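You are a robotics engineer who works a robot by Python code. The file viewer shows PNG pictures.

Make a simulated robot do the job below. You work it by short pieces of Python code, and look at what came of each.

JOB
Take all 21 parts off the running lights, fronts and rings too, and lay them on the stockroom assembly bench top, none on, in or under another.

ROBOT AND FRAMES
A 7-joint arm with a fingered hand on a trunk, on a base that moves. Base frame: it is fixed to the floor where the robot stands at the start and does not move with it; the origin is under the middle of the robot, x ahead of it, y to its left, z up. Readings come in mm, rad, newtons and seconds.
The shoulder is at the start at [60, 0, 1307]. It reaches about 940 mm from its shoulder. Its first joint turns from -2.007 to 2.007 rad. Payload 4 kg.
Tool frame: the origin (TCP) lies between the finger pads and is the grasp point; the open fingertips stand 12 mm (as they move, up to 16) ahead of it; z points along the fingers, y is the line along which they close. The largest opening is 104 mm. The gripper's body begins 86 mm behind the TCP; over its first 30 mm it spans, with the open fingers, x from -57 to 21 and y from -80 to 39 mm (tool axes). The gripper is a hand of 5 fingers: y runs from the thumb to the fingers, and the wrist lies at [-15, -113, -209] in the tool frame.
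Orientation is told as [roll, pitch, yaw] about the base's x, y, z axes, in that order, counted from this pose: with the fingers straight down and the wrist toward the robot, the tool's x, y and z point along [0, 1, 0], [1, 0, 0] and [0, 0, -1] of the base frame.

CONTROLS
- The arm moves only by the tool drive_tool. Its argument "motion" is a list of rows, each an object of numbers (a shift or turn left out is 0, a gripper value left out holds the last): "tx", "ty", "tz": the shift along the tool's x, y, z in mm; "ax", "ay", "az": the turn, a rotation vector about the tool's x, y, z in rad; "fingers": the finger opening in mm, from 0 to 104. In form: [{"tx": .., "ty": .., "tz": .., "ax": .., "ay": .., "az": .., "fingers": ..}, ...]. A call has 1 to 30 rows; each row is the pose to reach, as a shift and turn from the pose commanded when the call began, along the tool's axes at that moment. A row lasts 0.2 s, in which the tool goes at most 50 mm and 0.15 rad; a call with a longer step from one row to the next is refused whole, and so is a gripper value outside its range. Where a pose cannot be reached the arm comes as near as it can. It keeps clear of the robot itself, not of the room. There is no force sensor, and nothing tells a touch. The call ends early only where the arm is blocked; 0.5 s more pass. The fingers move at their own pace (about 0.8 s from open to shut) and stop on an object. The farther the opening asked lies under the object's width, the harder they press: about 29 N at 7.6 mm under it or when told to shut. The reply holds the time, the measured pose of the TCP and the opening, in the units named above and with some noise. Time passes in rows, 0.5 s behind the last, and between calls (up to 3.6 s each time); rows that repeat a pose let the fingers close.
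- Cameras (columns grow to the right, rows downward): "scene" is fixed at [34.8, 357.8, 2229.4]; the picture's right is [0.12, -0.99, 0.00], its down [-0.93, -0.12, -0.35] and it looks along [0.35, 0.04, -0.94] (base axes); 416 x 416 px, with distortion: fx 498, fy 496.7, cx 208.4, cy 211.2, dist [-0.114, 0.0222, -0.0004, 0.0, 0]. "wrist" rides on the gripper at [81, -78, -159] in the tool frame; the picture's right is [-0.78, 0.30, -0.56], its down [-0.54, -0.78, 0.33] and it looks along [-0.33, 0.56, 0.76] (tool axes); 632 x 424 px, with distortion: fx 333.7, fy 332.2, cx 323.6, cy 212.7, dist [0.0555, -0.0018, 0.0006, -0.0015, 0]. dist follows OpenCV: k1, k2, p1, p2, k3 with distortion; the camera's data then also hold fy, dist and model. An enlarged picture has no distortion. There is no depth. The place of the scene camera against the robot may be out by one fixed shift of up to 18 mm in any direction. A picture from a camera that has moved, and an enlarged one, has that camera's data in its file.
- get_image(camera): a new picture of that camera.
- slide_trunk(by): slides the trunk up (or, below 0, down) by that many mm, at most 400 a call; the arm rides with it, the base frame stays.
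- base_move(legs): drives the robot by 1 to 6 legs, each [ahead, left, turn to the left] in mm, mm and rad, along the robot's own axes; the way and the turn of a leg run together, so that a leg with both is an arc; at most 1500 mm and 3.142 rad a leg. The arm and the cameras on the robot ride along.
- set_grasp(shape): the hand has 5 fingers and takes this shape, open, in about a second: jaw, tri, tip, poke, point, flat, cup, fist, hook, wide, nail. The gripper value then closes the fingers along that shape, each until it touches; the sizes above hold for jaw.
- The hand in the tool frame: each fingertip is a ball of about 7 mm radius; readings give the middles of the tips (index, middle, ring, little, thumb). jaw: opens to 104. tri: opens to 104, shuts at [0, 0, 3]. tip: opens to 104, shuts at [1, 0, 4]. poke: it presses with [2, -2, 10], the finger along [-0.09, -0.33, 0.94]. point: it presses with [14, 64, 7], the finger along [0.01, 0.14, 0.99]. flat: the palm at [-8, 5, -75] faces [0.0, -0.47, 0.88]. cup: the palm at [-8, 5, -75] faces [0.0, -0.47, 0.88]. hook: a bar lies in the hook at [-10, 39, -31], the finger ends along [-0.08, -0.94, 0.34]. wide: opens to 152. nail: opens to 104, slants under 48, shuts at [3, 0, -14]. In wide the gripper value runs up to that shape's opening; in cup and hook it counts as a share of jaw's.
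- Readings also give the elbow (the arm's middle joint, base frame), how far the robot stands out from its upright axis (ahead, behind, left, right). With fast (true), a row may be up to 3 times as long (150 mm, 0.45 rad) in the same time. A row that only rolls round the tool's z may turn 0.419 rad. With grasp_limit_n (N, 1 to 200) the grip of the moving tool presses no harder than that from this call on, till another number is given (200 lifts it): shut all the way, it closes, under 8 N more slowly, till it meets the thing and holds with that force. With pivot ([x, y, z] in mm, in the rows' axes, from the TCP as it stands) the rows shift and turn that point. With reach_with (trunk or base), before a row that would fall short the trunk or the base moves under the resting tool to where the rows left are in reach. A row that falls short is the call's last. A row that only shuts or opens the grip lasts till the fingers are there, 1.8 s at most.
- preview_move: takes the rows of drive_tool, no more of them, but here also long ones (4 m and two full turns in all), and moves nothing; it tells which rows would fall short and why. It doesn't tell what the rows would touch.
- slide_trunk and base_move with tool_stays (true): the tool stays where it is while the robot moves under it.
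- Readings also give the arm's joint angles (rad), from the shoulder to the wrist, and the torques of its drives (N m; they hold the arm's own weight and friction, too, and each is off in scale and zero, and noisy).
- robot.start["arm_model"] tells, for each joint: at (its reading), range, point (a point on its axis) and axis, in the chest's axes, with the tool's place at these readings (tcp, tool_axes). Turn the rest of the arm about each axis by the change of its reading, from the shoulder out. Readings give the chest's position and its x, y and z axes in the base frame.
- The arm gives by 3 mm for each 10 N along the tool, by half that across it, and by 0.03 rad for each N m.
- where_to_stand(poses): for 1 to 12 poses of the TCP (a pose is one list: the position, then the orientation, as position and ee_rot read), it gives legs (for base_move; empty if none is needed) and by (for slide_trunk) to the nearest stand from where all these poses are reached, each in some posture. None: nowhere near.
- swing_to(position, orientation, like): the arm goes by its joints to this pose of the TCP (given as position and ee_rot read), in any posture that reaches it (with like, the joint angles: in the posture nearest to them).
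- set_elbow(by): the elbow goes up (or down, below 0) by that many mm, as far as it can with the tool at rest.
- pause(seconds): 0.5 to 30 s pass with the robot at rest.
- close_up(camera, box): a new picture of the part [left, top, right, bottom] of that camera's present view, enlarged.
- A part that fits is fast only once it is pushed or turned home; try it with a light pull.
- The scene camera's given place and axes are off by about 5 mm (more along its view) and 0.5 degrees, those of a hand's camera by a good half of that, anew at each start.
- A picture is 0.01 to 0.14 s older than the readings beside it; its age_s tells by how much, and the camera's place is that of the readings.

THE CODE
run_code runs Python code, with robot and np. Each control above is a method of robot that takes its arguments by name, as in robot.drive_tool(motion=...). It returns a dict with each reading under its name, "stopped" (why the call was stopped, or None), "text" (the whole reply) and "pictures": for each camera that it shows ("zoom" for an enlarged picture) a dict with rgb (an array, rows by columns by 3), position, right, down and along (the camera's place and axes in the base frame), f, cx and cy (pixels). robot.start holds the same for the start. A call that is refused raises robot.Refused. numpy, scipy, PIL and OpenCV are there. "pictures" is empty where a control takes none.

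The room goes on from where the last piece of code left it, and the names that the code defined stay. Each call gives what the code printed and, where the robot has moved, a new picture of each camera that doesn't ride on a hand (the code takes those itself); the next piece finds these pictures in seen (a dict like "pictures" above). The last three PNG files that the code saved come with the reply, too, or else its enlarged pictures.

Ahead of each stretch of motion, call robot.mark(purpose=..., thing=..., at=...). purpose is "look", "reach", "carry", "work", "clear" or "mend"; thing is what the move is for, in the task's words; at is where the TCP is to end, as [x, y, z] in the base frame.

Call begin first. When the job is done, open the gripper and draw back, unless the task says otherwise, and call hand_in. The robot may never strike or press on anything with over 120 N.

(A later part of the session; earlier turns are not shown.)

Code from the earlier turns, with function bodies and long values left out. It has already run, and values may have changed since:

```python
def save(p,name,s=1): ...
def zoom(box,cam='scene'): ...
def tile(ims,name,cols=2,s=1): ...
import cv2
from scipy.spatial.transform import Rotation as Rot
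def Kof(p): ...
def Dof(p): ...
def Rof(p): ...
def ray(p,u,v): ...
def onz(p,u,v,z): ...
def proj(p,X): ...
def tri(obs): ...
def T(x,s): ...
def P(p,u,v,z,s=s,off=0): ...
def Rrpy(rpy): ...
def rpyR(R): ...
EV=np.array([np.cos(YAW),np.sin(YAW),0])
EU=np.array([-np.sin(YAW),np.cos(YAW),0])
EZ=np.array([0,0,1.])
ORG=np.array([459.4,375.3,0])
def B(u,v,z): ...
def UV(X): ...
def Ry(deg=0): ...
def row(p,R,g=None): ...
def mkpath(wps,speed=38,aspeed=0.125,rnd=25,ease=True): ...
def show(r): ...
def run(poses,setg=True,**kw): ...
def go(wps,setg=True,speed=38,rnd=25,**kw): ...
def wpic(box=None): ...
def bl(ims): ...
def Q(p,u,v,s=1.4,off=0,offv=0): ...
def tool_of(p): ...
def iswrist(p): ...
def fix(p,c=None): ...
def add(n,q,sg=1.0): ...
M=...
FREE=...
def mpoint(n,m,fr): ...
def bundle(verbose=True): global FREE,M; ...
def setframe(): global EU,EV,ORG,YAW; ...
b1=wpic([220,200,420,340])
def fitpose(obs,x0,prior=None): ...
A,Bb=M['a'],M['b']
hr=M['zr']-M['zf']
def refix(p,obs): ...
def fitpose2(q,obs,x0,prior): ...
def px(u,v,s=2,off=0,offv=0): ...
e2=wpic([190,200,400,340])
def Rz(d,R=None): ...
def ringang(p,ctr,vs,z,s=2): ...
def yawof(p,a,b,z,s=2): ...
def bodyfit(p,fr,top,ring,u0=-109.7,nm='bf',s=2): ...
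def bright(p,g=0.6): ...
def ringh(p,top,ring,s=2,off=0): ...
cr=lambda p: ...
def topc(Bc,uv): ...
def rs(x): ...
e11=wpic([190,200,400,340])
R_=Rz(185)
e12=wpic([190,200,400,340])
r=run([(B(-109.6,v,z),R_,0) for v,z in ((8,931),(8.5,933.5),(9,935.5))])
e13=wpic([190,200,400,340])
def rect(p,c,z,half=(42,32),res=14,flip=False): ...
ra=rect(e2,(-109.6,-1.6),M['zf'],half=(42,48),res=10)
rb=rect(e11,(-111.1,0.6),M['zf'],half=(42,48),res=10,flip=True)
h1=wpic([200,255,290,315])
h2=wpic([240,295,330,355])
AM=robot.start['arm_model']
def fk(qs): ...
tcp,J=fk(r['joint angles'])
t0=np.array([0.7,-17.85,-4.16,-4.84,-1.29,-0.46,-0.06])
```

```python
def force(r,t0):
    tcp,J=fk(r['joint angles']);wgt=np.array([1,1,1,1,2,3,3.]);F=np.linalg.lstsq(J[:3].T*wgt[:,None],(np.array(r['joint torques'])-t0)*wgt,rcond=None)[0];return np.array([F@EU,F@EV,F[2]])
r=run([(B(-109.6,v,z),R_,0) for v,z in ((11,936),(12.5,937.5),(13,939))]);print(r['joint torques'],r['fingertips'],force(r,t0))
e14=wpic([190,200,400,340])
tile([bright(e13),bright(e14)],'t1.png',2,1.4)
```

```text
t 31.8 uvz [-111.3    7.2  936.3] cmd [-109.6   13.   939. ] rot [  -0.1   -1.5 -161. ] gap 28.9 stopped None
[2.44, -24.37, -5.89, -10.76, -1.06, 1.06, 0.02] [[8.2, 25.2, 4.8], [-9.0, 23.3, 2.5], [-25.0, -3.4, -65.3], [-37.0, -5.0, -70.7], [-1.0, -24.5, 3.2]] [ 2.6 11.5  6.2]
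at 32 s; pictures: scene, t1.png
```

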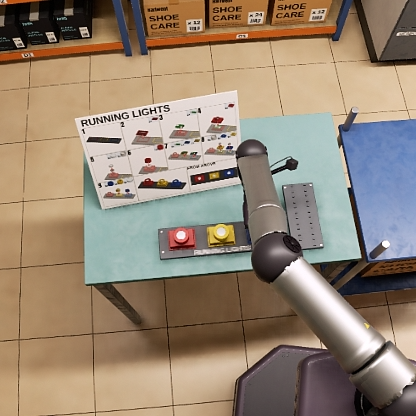

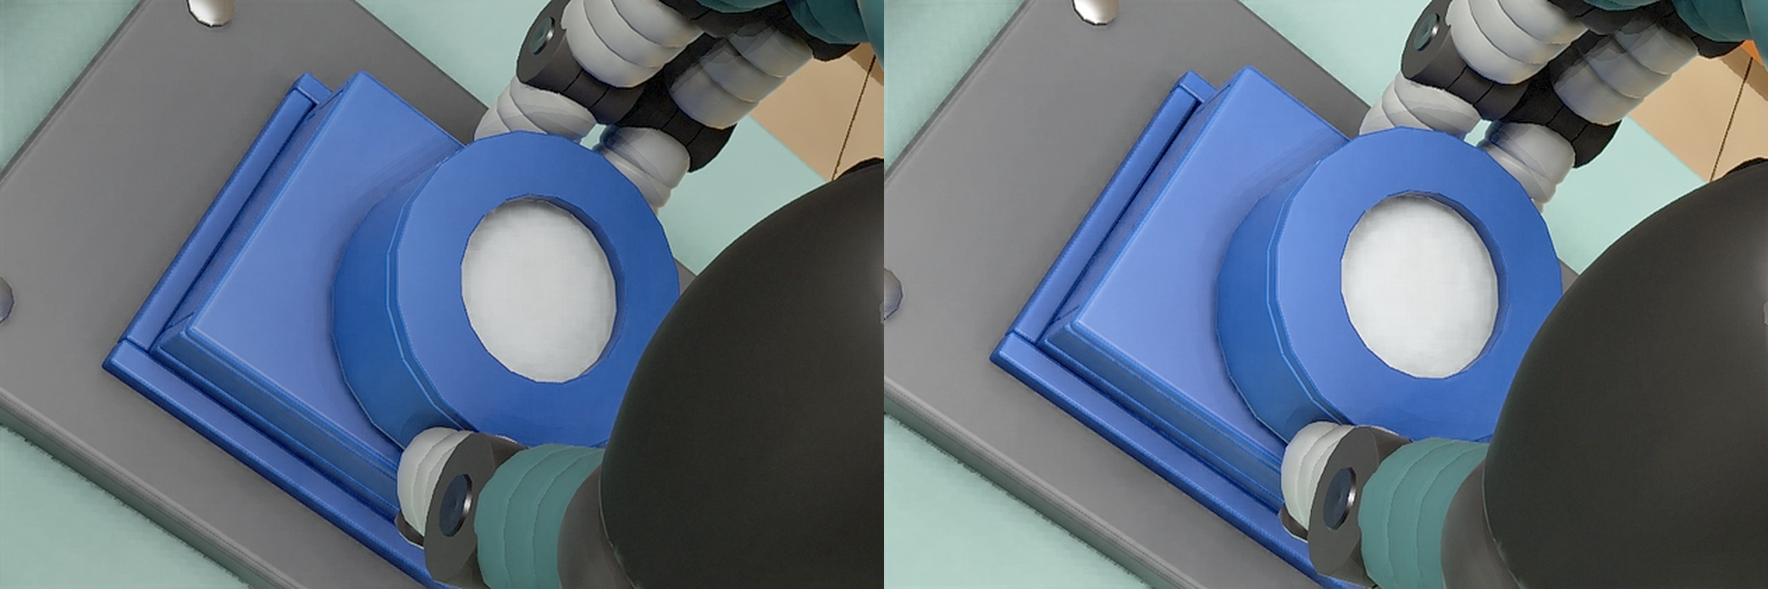

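```python
def bodyfit(p,fr,top,ring,u0=-109.7,nm='bf',s=2,pr=[1,1,5,2,2,5]):
    q,x=refix(p,[(mpoint(nm+'_'+k,M,FREE),px(*uv,s)) for k,uv in fr.items()])
    sg=lambda k:((1 if k[0]=='b' else -1)*Bb,(1 if k[1]=='l' else -1)*A,0)
    x,f=fitpose2(q,[(sg(k),px(*uv,s)) for k,uv in top.items()]+[((0,0,hr),px(*ring,s))],[0,u0,914,0,0,0],pr);print(x,f);return x
bodyfit(e14,dict(fr=(305,70),br=(108,357)),dict(fr=(365,66),br=(189,323)),(540,285),s=1.4,pr=[3,1,5,6,10,5])
h1=wpic([200,255,290,315]);h2=wpic([235,200,325,260]);h3=wpic([255,275,345,335]);tile([bright(h1,.8),bright(h2,.8),bright(h3,.8)],'t1.png',2,1.4)
```

```text
[   1.6 -110.8  916.1    2.7    5.1   -0.5] [-0.1  0.1  0.4 -0.1 -0.1  0.1  0.5 -1.1  0.4  0.4  0.5 -0.1]
at 32 s; pictures: t1.png
```

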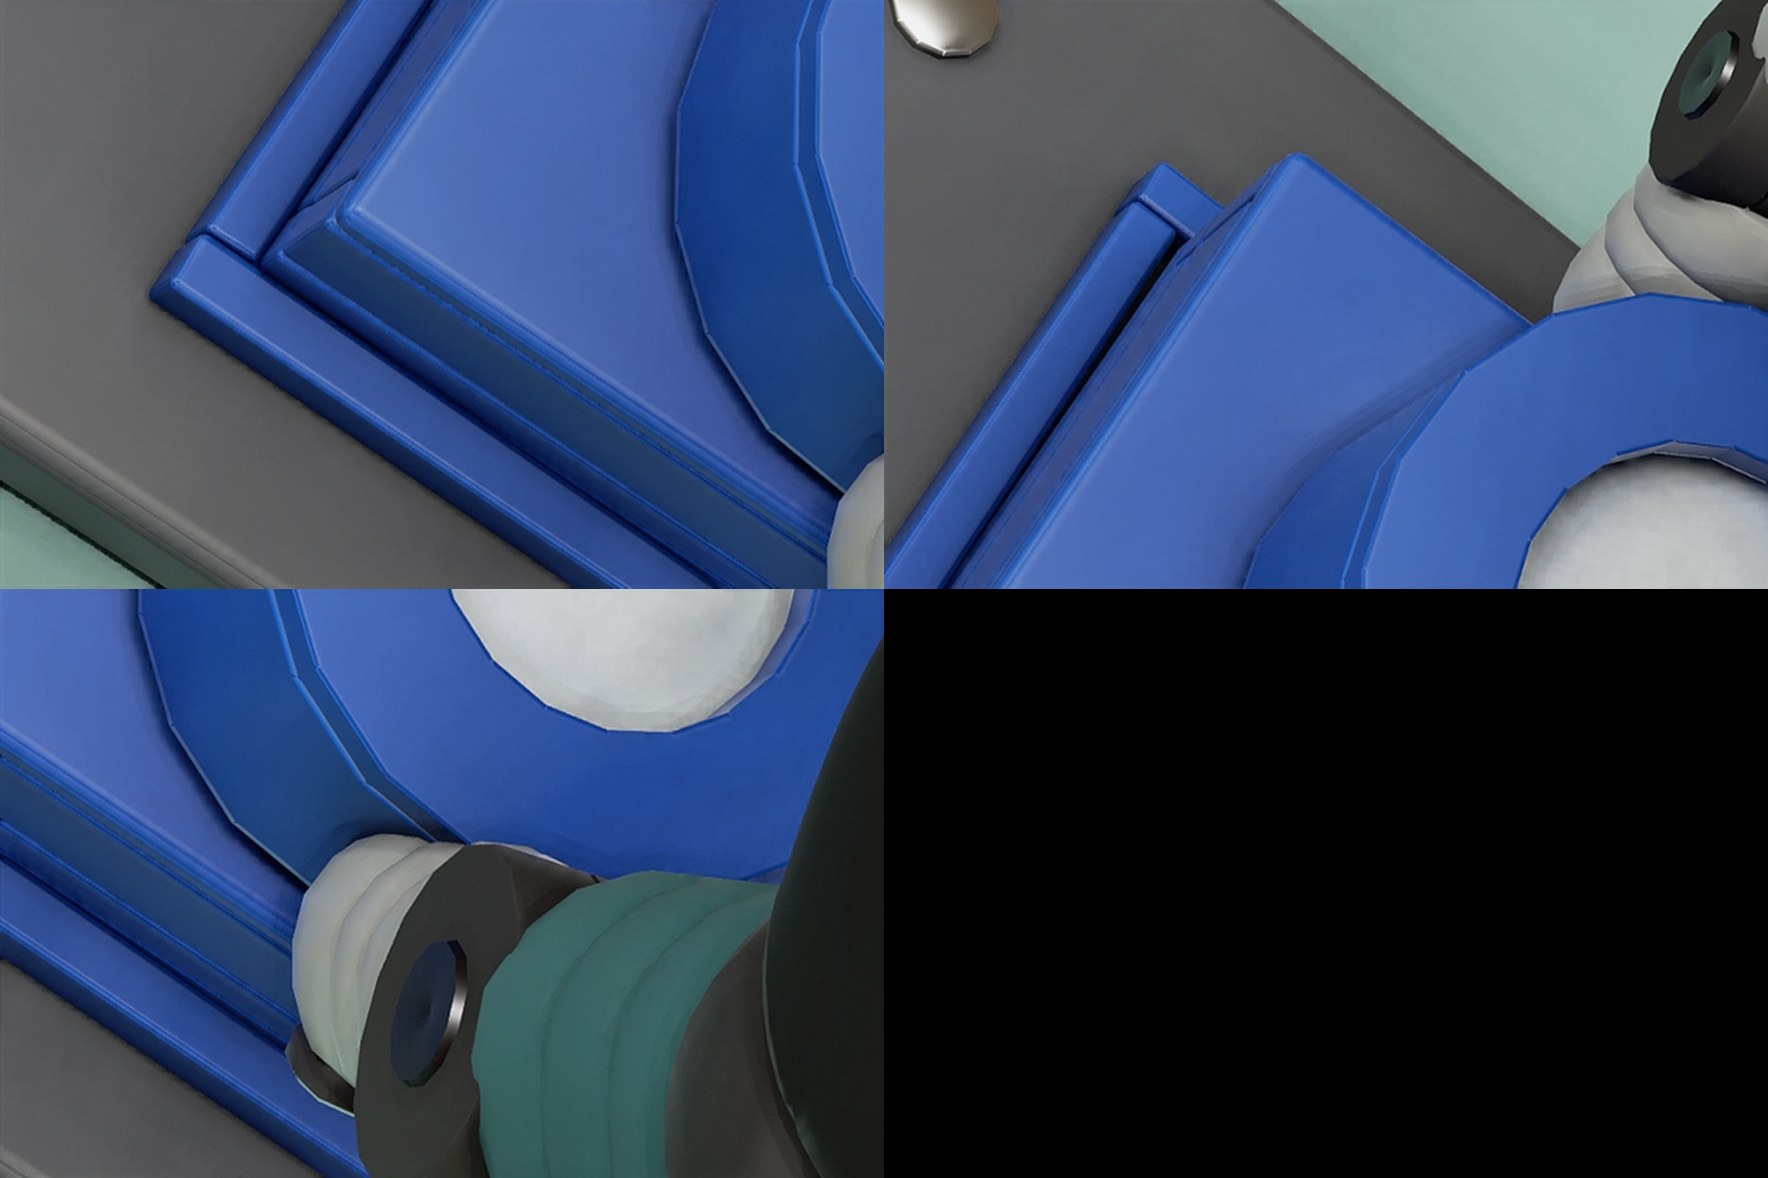

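```python
r=run([(B(u,v,z),R_,0) for u,v,z in ((-109.8,10,935),(-109.6,6.5,931.5),(-109.4,3.5,929),(-109.4,2,927.5))]);print(r['joint torques'],r['fingertips'],force(r,t0))
e15=wpic([190,200,400,340])
robot.mark(purpose='reach',thing='blue ring',at=list(B(-109.7,1.5,928)))
ps=[(B(-109.4,1.8,928.5),R_,60),(B(-109.4,1.8,929),R_,60)]+[(B(-109.7,1.5,929),Rz(a),60) for a in (178,162,140,118,96,74,52,30,12,0,-1.8)]
r=run(ps);print(r['joint angles'])
e16=wpic([190,200,400,340]);b1n=wpic([220,200,420,340])
tile([bright(e15),bright(e16),bright(b1),bright(b1n)],'t1.png',2,1.4)
```

```text
t 33.0 uvz [-107.9    0.7  929.9] cmd [-109.4    2.   927.5] rot [   0.1    0.1 -161. ] gap 29.5 stopped None
[1.2, -15.75, -3.49, -3.02, -0.98, -0.33, -0.05] [[7.1, 24.4, 3.9], [-8.7, 22.6, 3.2], [-25.0, -3.4, -65.3], [-37.0, -5.0, -70.7], [-1.0, -24.5, 3.2]] [-0.8 -1.5 -3.7]
t 36.4 uvz [-109.5   -0.4  928.4] cmd [-109.7    1.5  929. ] rot [ 0.3  0.1 12.1] gap 60.2 stopped None
[-1.11, 1.19, -0.576, 1.838, -0.269, -0.335, 1.075]
at 36 s; pictures: scene, t1.png
```

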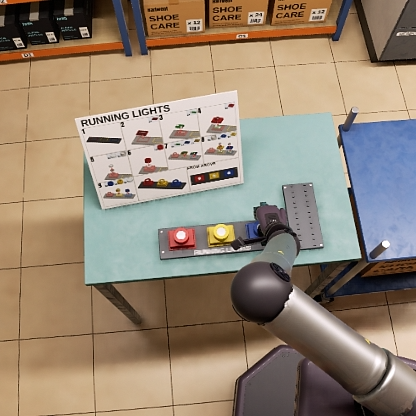

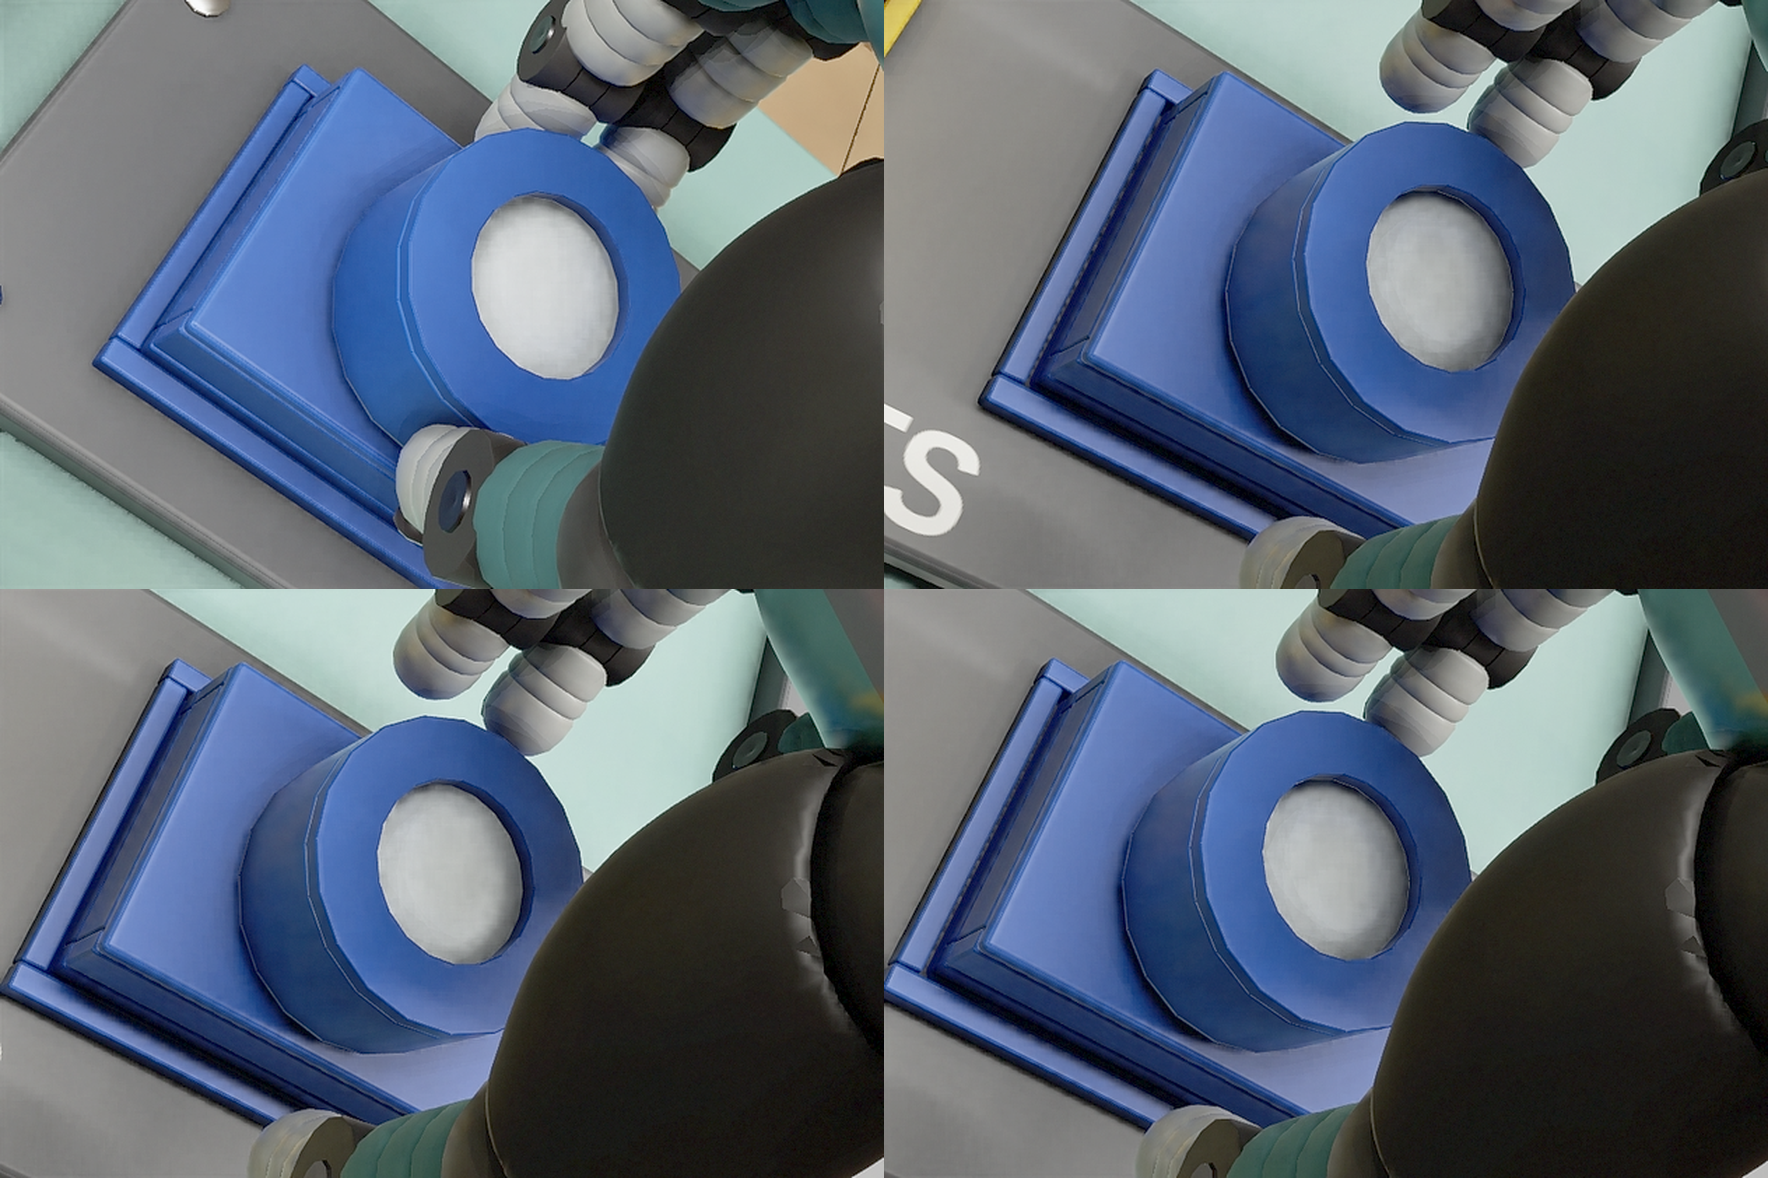

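```python
Rb=Ry(0)
def turn(u,v,z0,a0,a1,g,rise=0,step=22):
    n=int(np.ceil(abs(a1-a0)/step))+1;w=np.ones(n);w[0]=.5;w[-1]=.5;f=np.cumsum(w)/w.sum()
    return [(B(u,v,z0+rise*k),Ry(a0+(a1-a0)*k),g) for k in f]
ps=turn(-109.7,1.4,929,0,-90,60)
print(robot.preview_move(motion=[row(*p) for p in ps])['text'])
r=run(ps+[(ps[-1][0],ps[-1][1],0)]*3,grasp_limit_n=22);print(r['joint angles'],r['fingertips'])
e17=wpic([190,200,400,340])
robot.mark(purpose='work',thing='blue ring',at=list(B(-109.7,1.4,930.5)))
r=run(turn(-109.7,1.4,928.5,-90,180,0,1.8));print(r['joint angles'],r['fingertips'])
e18=wpic([190,200,400,340])
tile([bright(e17),bright(e18),bright(e15)],'t1.png',2,1.4)
```

```text
every row is in reach
fingertips at the last pose, as now bent (base frame): [[503.0, 234.0, 925.0], [486.0, 230.0, 925.0], [461.0, 270.0, 984.0], [450.0, 268.0, 991.0], [479.0, 305.0, 926.0]]
t 40.0 uvz [-109.5    0.6  929.7] cmd [-109.7    1.4  929. ] rot [ -0.3  -0.1 -77.9] gap 33.3 stopped None
[-1.236, 1.433, -0.815, 1.269, 0.367, 1.044, 1.974] [[7.6, 23.1, 3.5], [-8.9, 23.1, 3.4], [-25.4, -6.6, -63.3], [-35.6, -6.5, -68.2], [-0.2, -27.2, 3.3]]
t 43.3 uvz [-109.7    0.9  930.4] cmd [-109.7    1.4  930.3] rot [  -0.2   -0.1 -167.9] gap 32.6 stopped None
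[-0.806, 1.511, -0.717, 0.864, -2.271, -1.651, -0.035] [[8.2, 21.5, 3.4], [-10.1, 23.2, 3.4], [-25.7, -4.1, -65.6], [-38.2, -5.0, -70.7], [-0.6, -26.6, 2.6]]
at 43 s; pictures: scene, t1.png
```

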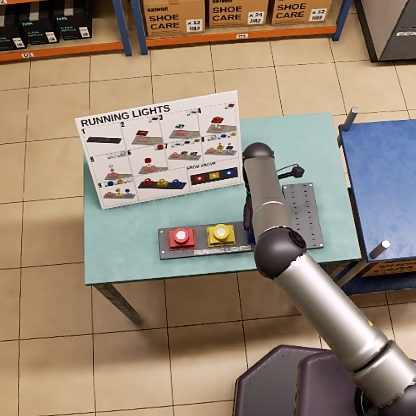

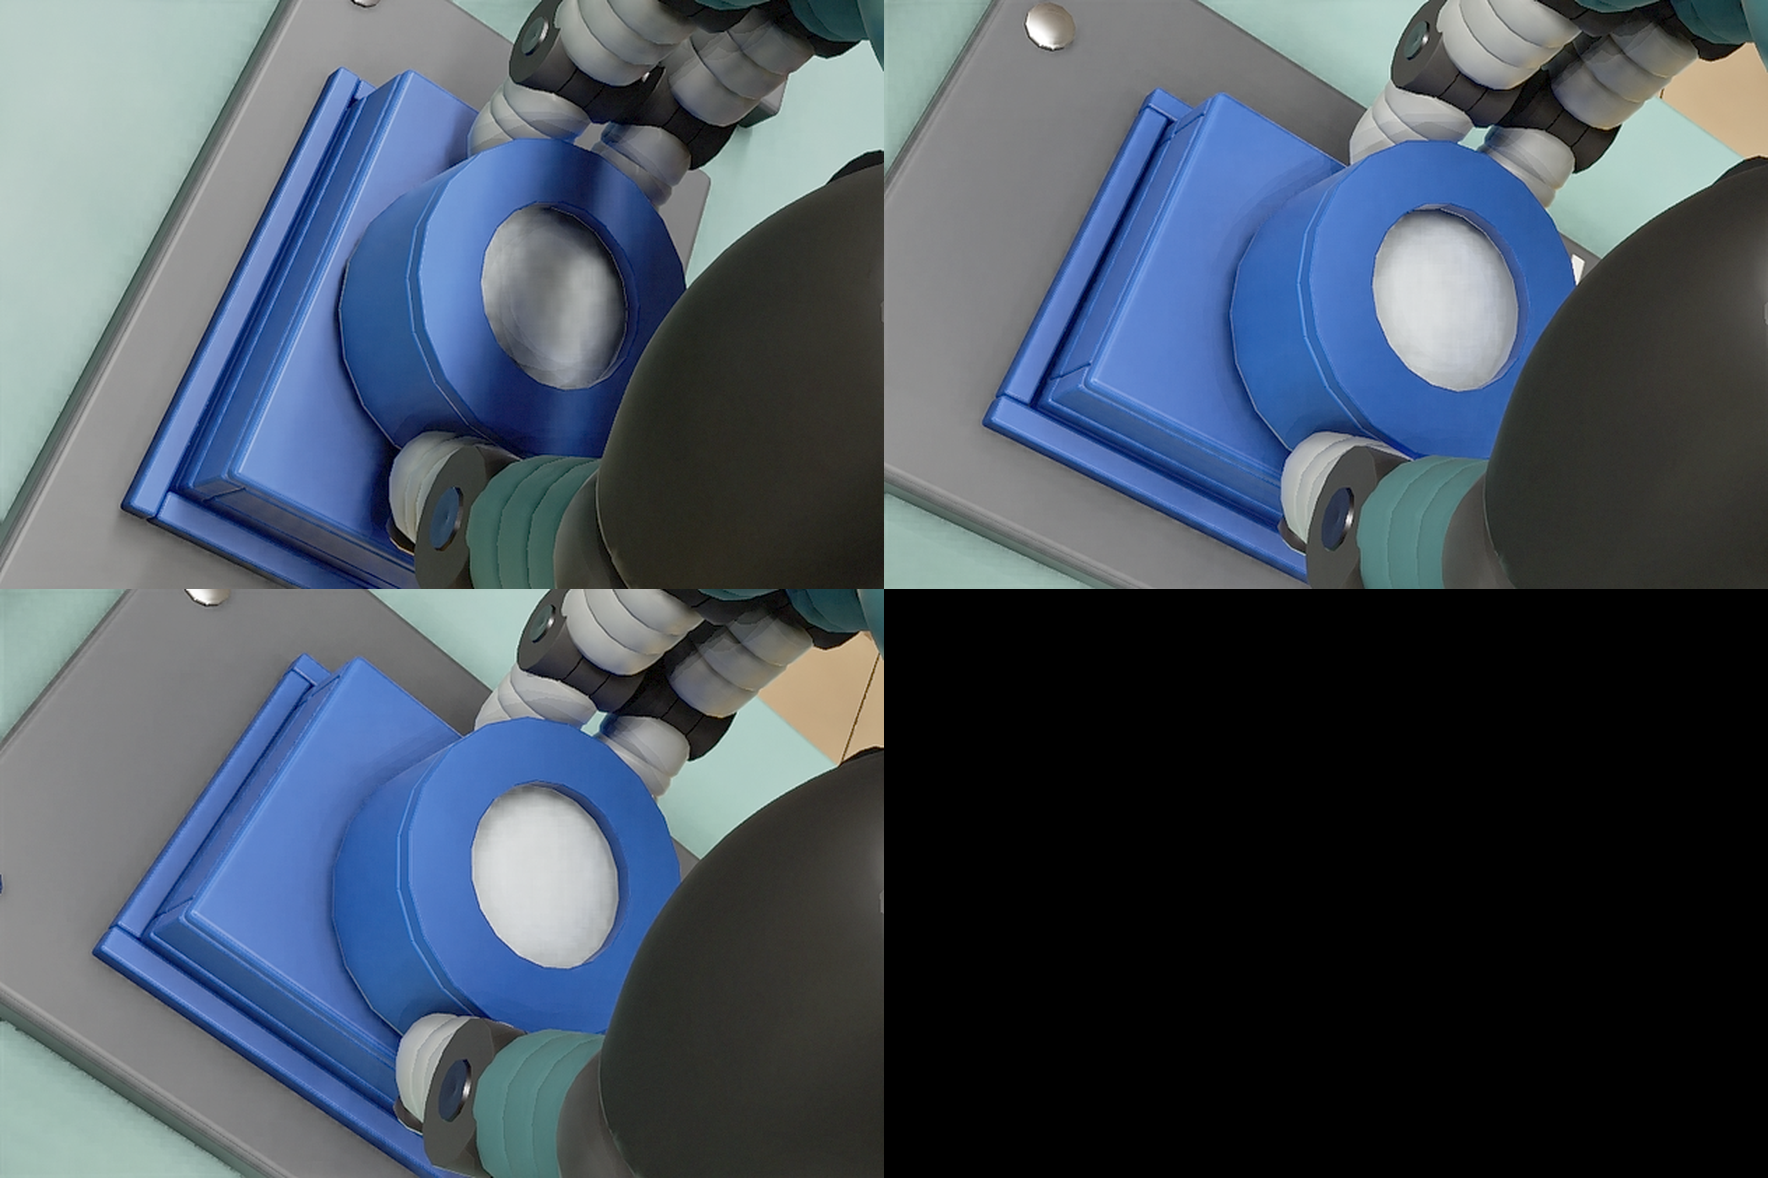

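```python
ringh(b1,dict(bl=(242,73),fl=(103,360)),(456,283),1.4)
ringh(b1n,dict(bl=(233,71),fl=(100,360)),(457.5,278),1.4)
ringh(e16,dict(bl=(343,72),fl=(199,359)),(561.5,278),1.4)
ringh(e18,dict(fr=(338,92),br=(203,381)),(567,297),1.4)
ra=rect(e16,(-110.5,0),M['zf'],half=(42,48),res=10);rb=rect(e18,(-109.5,0),M['zf'],half=(42,48),res=10,flip=True)
tile([ra,rb],'t1.png',2,1)
g3=wpic([275,228,365,305]);save(bright(g3,.8),'t2.png',2)
```

```text
centre [-110.8   -0.4] len 46.95 h 23.82 miss [0.1 0.1]
centre [-110.1    1.7] len 46.38 h 24.47 miss [-0.1 -0.1]
centre [-110.2    0.7] len 46.94 h 25.29 miss [0.5 0.5]
centre [-108.6    2. ] len 46.59 h 26.68 miss [-0.1 -0.1]
at 43 s; pictures: t1.png, t2.png
```

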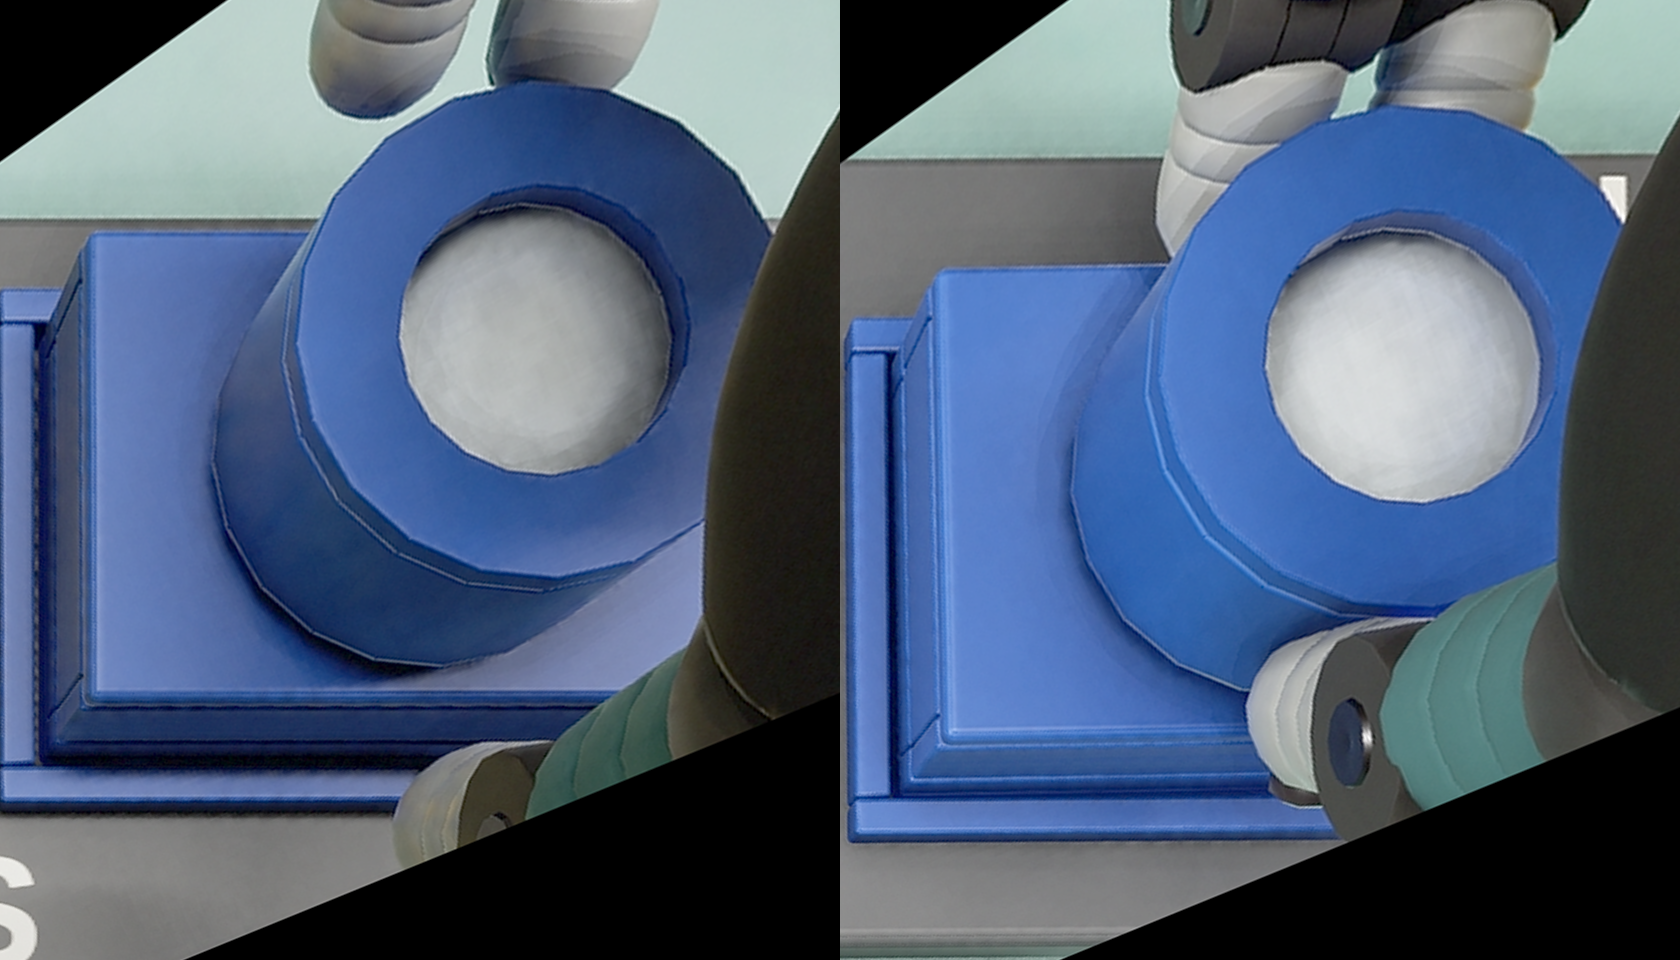

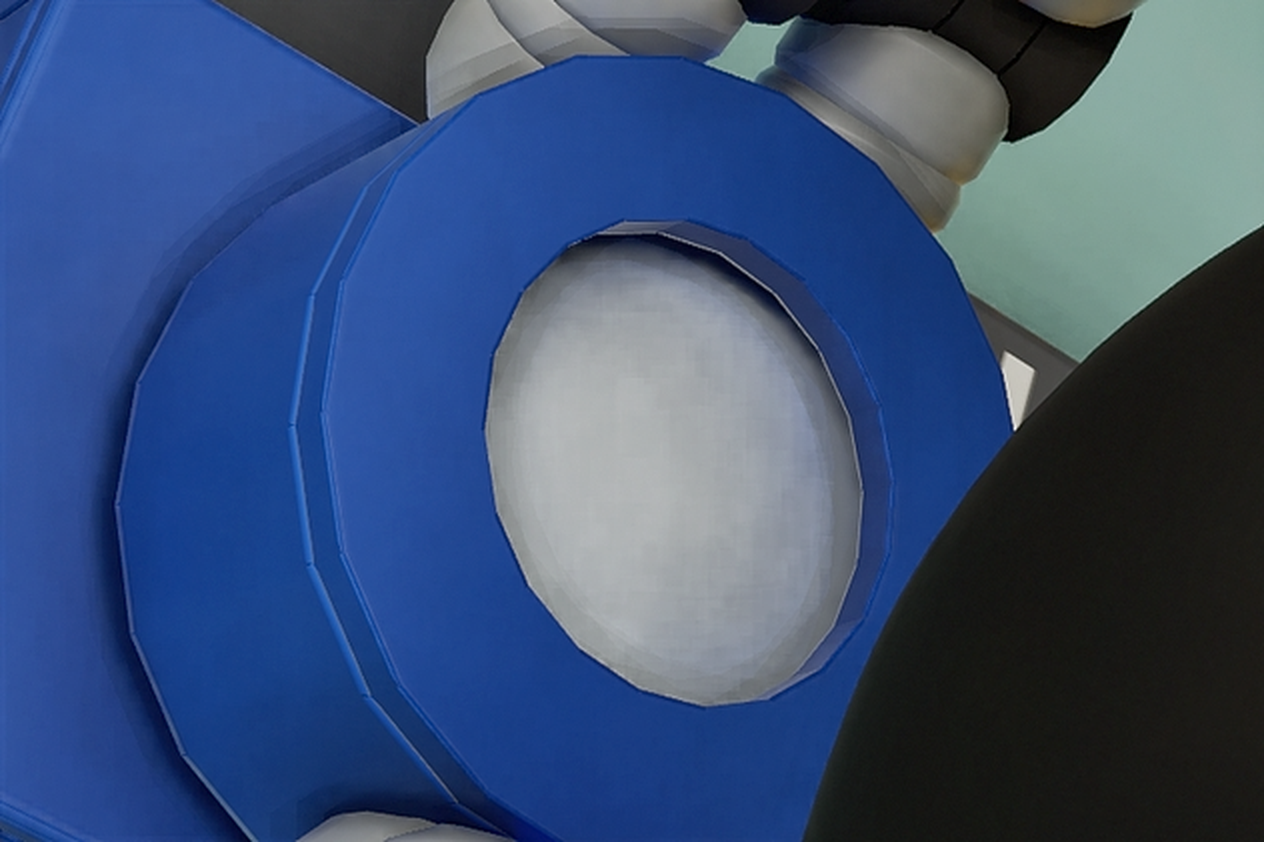

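```python
r=run([(B(-109.7,1.4,z),Ry(180),0) for z in (932,934)]);print(r['fingertips'])
e19=wpic([190,200,400,340])
tile([bright(e18),bright(e19)],'t1.png',2,1.4)
```

```text
t 44.2 uvz [-109.6    0.1  931.9] cmd [-109.7    1.4  934. ] rot [  -0.1   -0.1 -168. ] gap 32.4 stopped None
[[8.2, 21.5, 3.4], [-10.1, 23.2, 3.4], [-25.7, -4.1, -65.6], [-38.2, -5.0, -70.7], [-0.6, -26.6, 2.6]]
at 44 s; pictures: scene, t1.png
```

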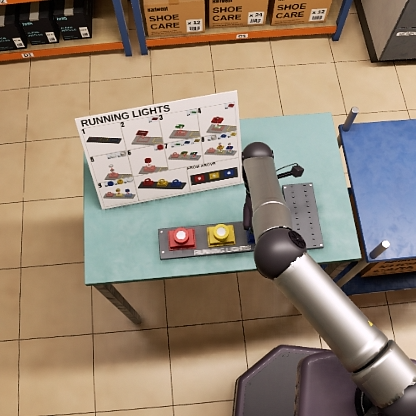

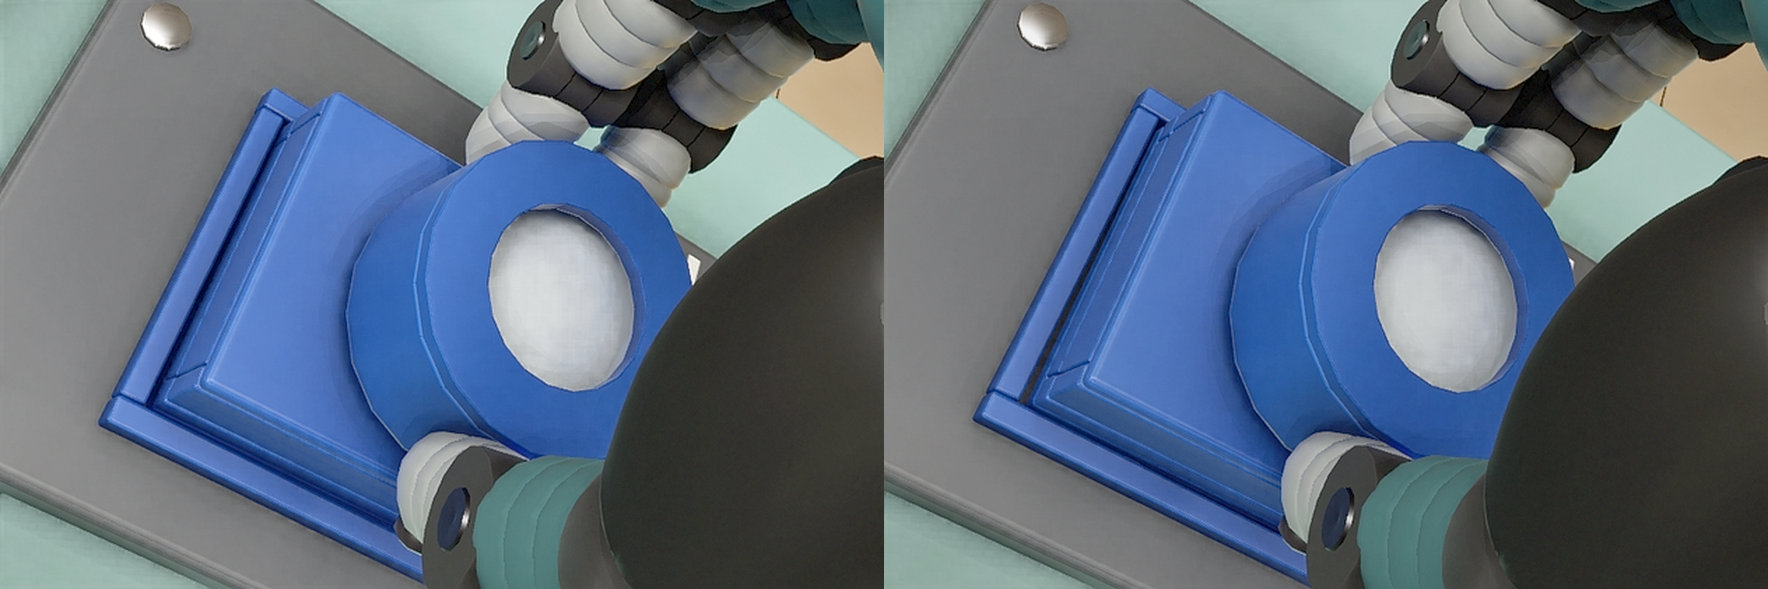

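```python
robot.mark(purpose='reach',thing='blue ring',at=list(B(-109.7,1.4,930)))
ps=[(B(-109.7,1.4,931.5),Ry(180),0),(B(-109.7,1.4,930),Ry(180),0),(B(-109.7,1.4,930),Ry(180),58),(B(-109.7,1.4,930),Ry(180),58)]+turn(-109.7,1.4,930,180,-90,58)
r=run(ps+[(ps[-1][0],ps[-1][1],0)]*2,grasp_limit_n=22);print(r['fingertips'])
e20=wpic([190,200,400,340])
robot.mark(purpose='work',thing='blue ring',at=list(B(-109.7,1.4,935)))
r=run(turn(-109.7,1.4,931.5,-90,180,0,3.8));print(r['fingertips'])
e21=wpic([190,200,400,340])
tile([bright(e17),bright(e20),bright(e18),bright(e21)],'t1.png',2,1.4)
```

```text
t 51.0 uvz [-111.1   -0.1  930.2] cmd [-109.7    1.4  930. ] rot [ -0.4  -0.1 -77.6] gap 32.6 stopped None
[[8.0, 22.8, 4.5], [-9.5, 22.6, 4.0], [-25.1, -6.3, -62.1], [-36.8, -6.5, -69.3], [1.3, -25.1, 3.0]]
t 54.7 uvz [-109.5   -0.7  935.4] cmd [-109.7    1.4  935.3] rot [   0.1    0.1 -167.9] gap 31.8 stopped None
[[8.3, 22.3, 4.3], [-9.5, 22.6, 4.0], [-24.9, -4.1, -64.8], [-37.1, -5.2, -70.3], [-0.9, -26.0, 2.9]]
at 55 s; pictures: scene, t1.png
```

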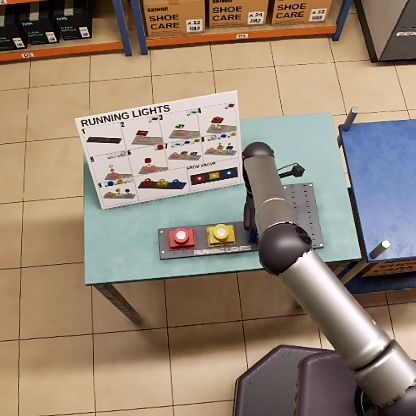

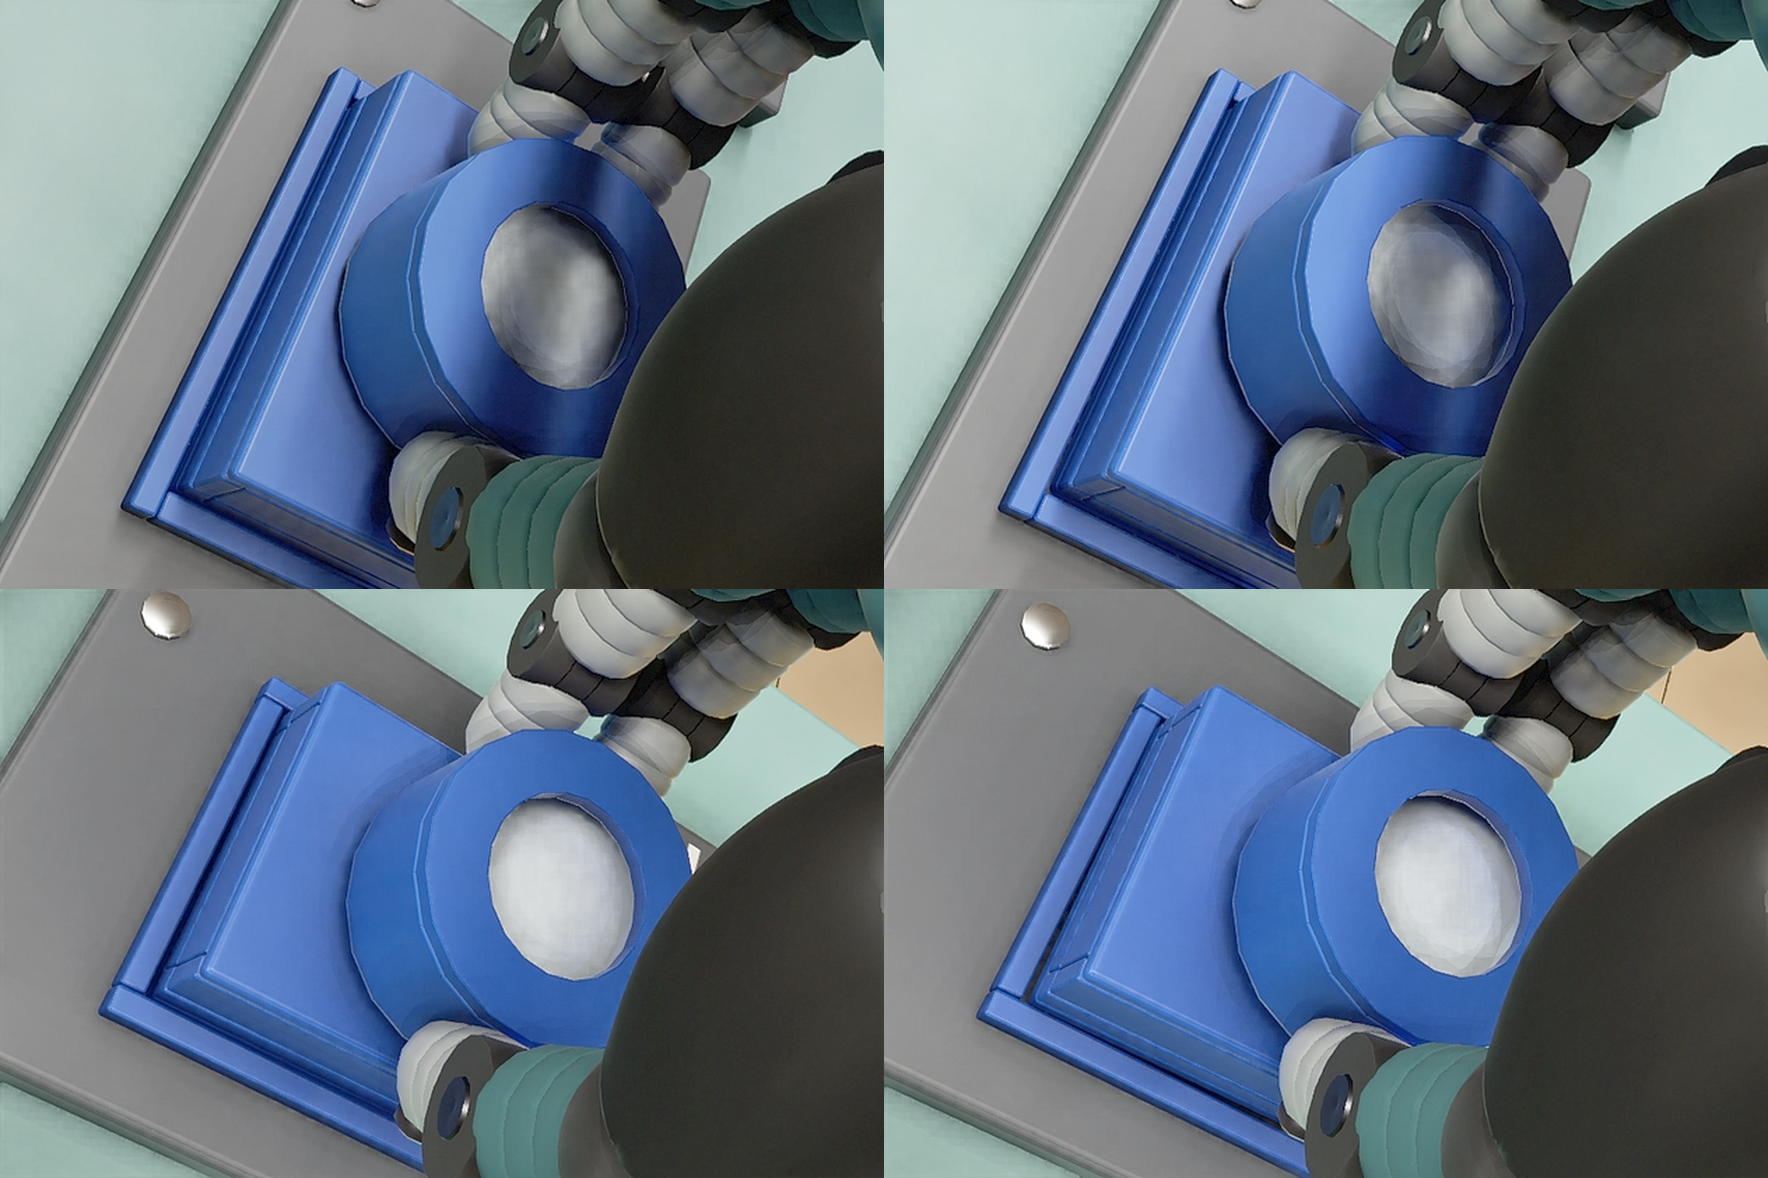

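```python
def ringh2(p,top,ring,zf,s=1.4):
    z=M['zf'];M['zf']=zf;ringh(p,top,ring,s);M['zf']=z
ringh2(e17,dict(br=(410,70),bl=(231,480)),(560,295),913.3)
ringh2(e20,dict(br=(408,70),bl=(227,477)),(563,293),913.3)
ringh2(e18,dict(fr=(338,92),br=(203,381)),(567,297),913.3)
ringh2(e19,dict(fr=(337,91),br=(202,380)),(568,298),915.3)
ringh2(e21,dict(fr=(331,95),br=(198,382)),(571,293.5),916)
g4=wpic([275,228,365,305]);tile([bright(g3,.8),bright(g4,.8)],'t2.png',2,1.4)
ra=rect(e18,(-108.6,2),M['zf'],half=(42,48),res=10,flip=True);rb=rect(e21,(-109.5,0),916,half=(42,48),res=10,flip=True)
tile([ra,rb],'t1.png',2,1)
```

```text
centre [-109.1   -0.2] len 65.86 h 25.25 miss [-0.2  0.2]
centre [-110.2    0.1] len 65.92 h 27.09 miss [-0.1  0.1]
centre [-108.6    2. ] len 46.59 h 26.67 miss [-0.1 -0.1]
centre [-108.3    0.5] len 47.13 h 27.50 miss [0.4 0.4]
centre [-110.5    0.1] len 46.38 h 29.50 miss [-0.1 -0.1]
at 55 s; pictures: t2.png, t1.png
```

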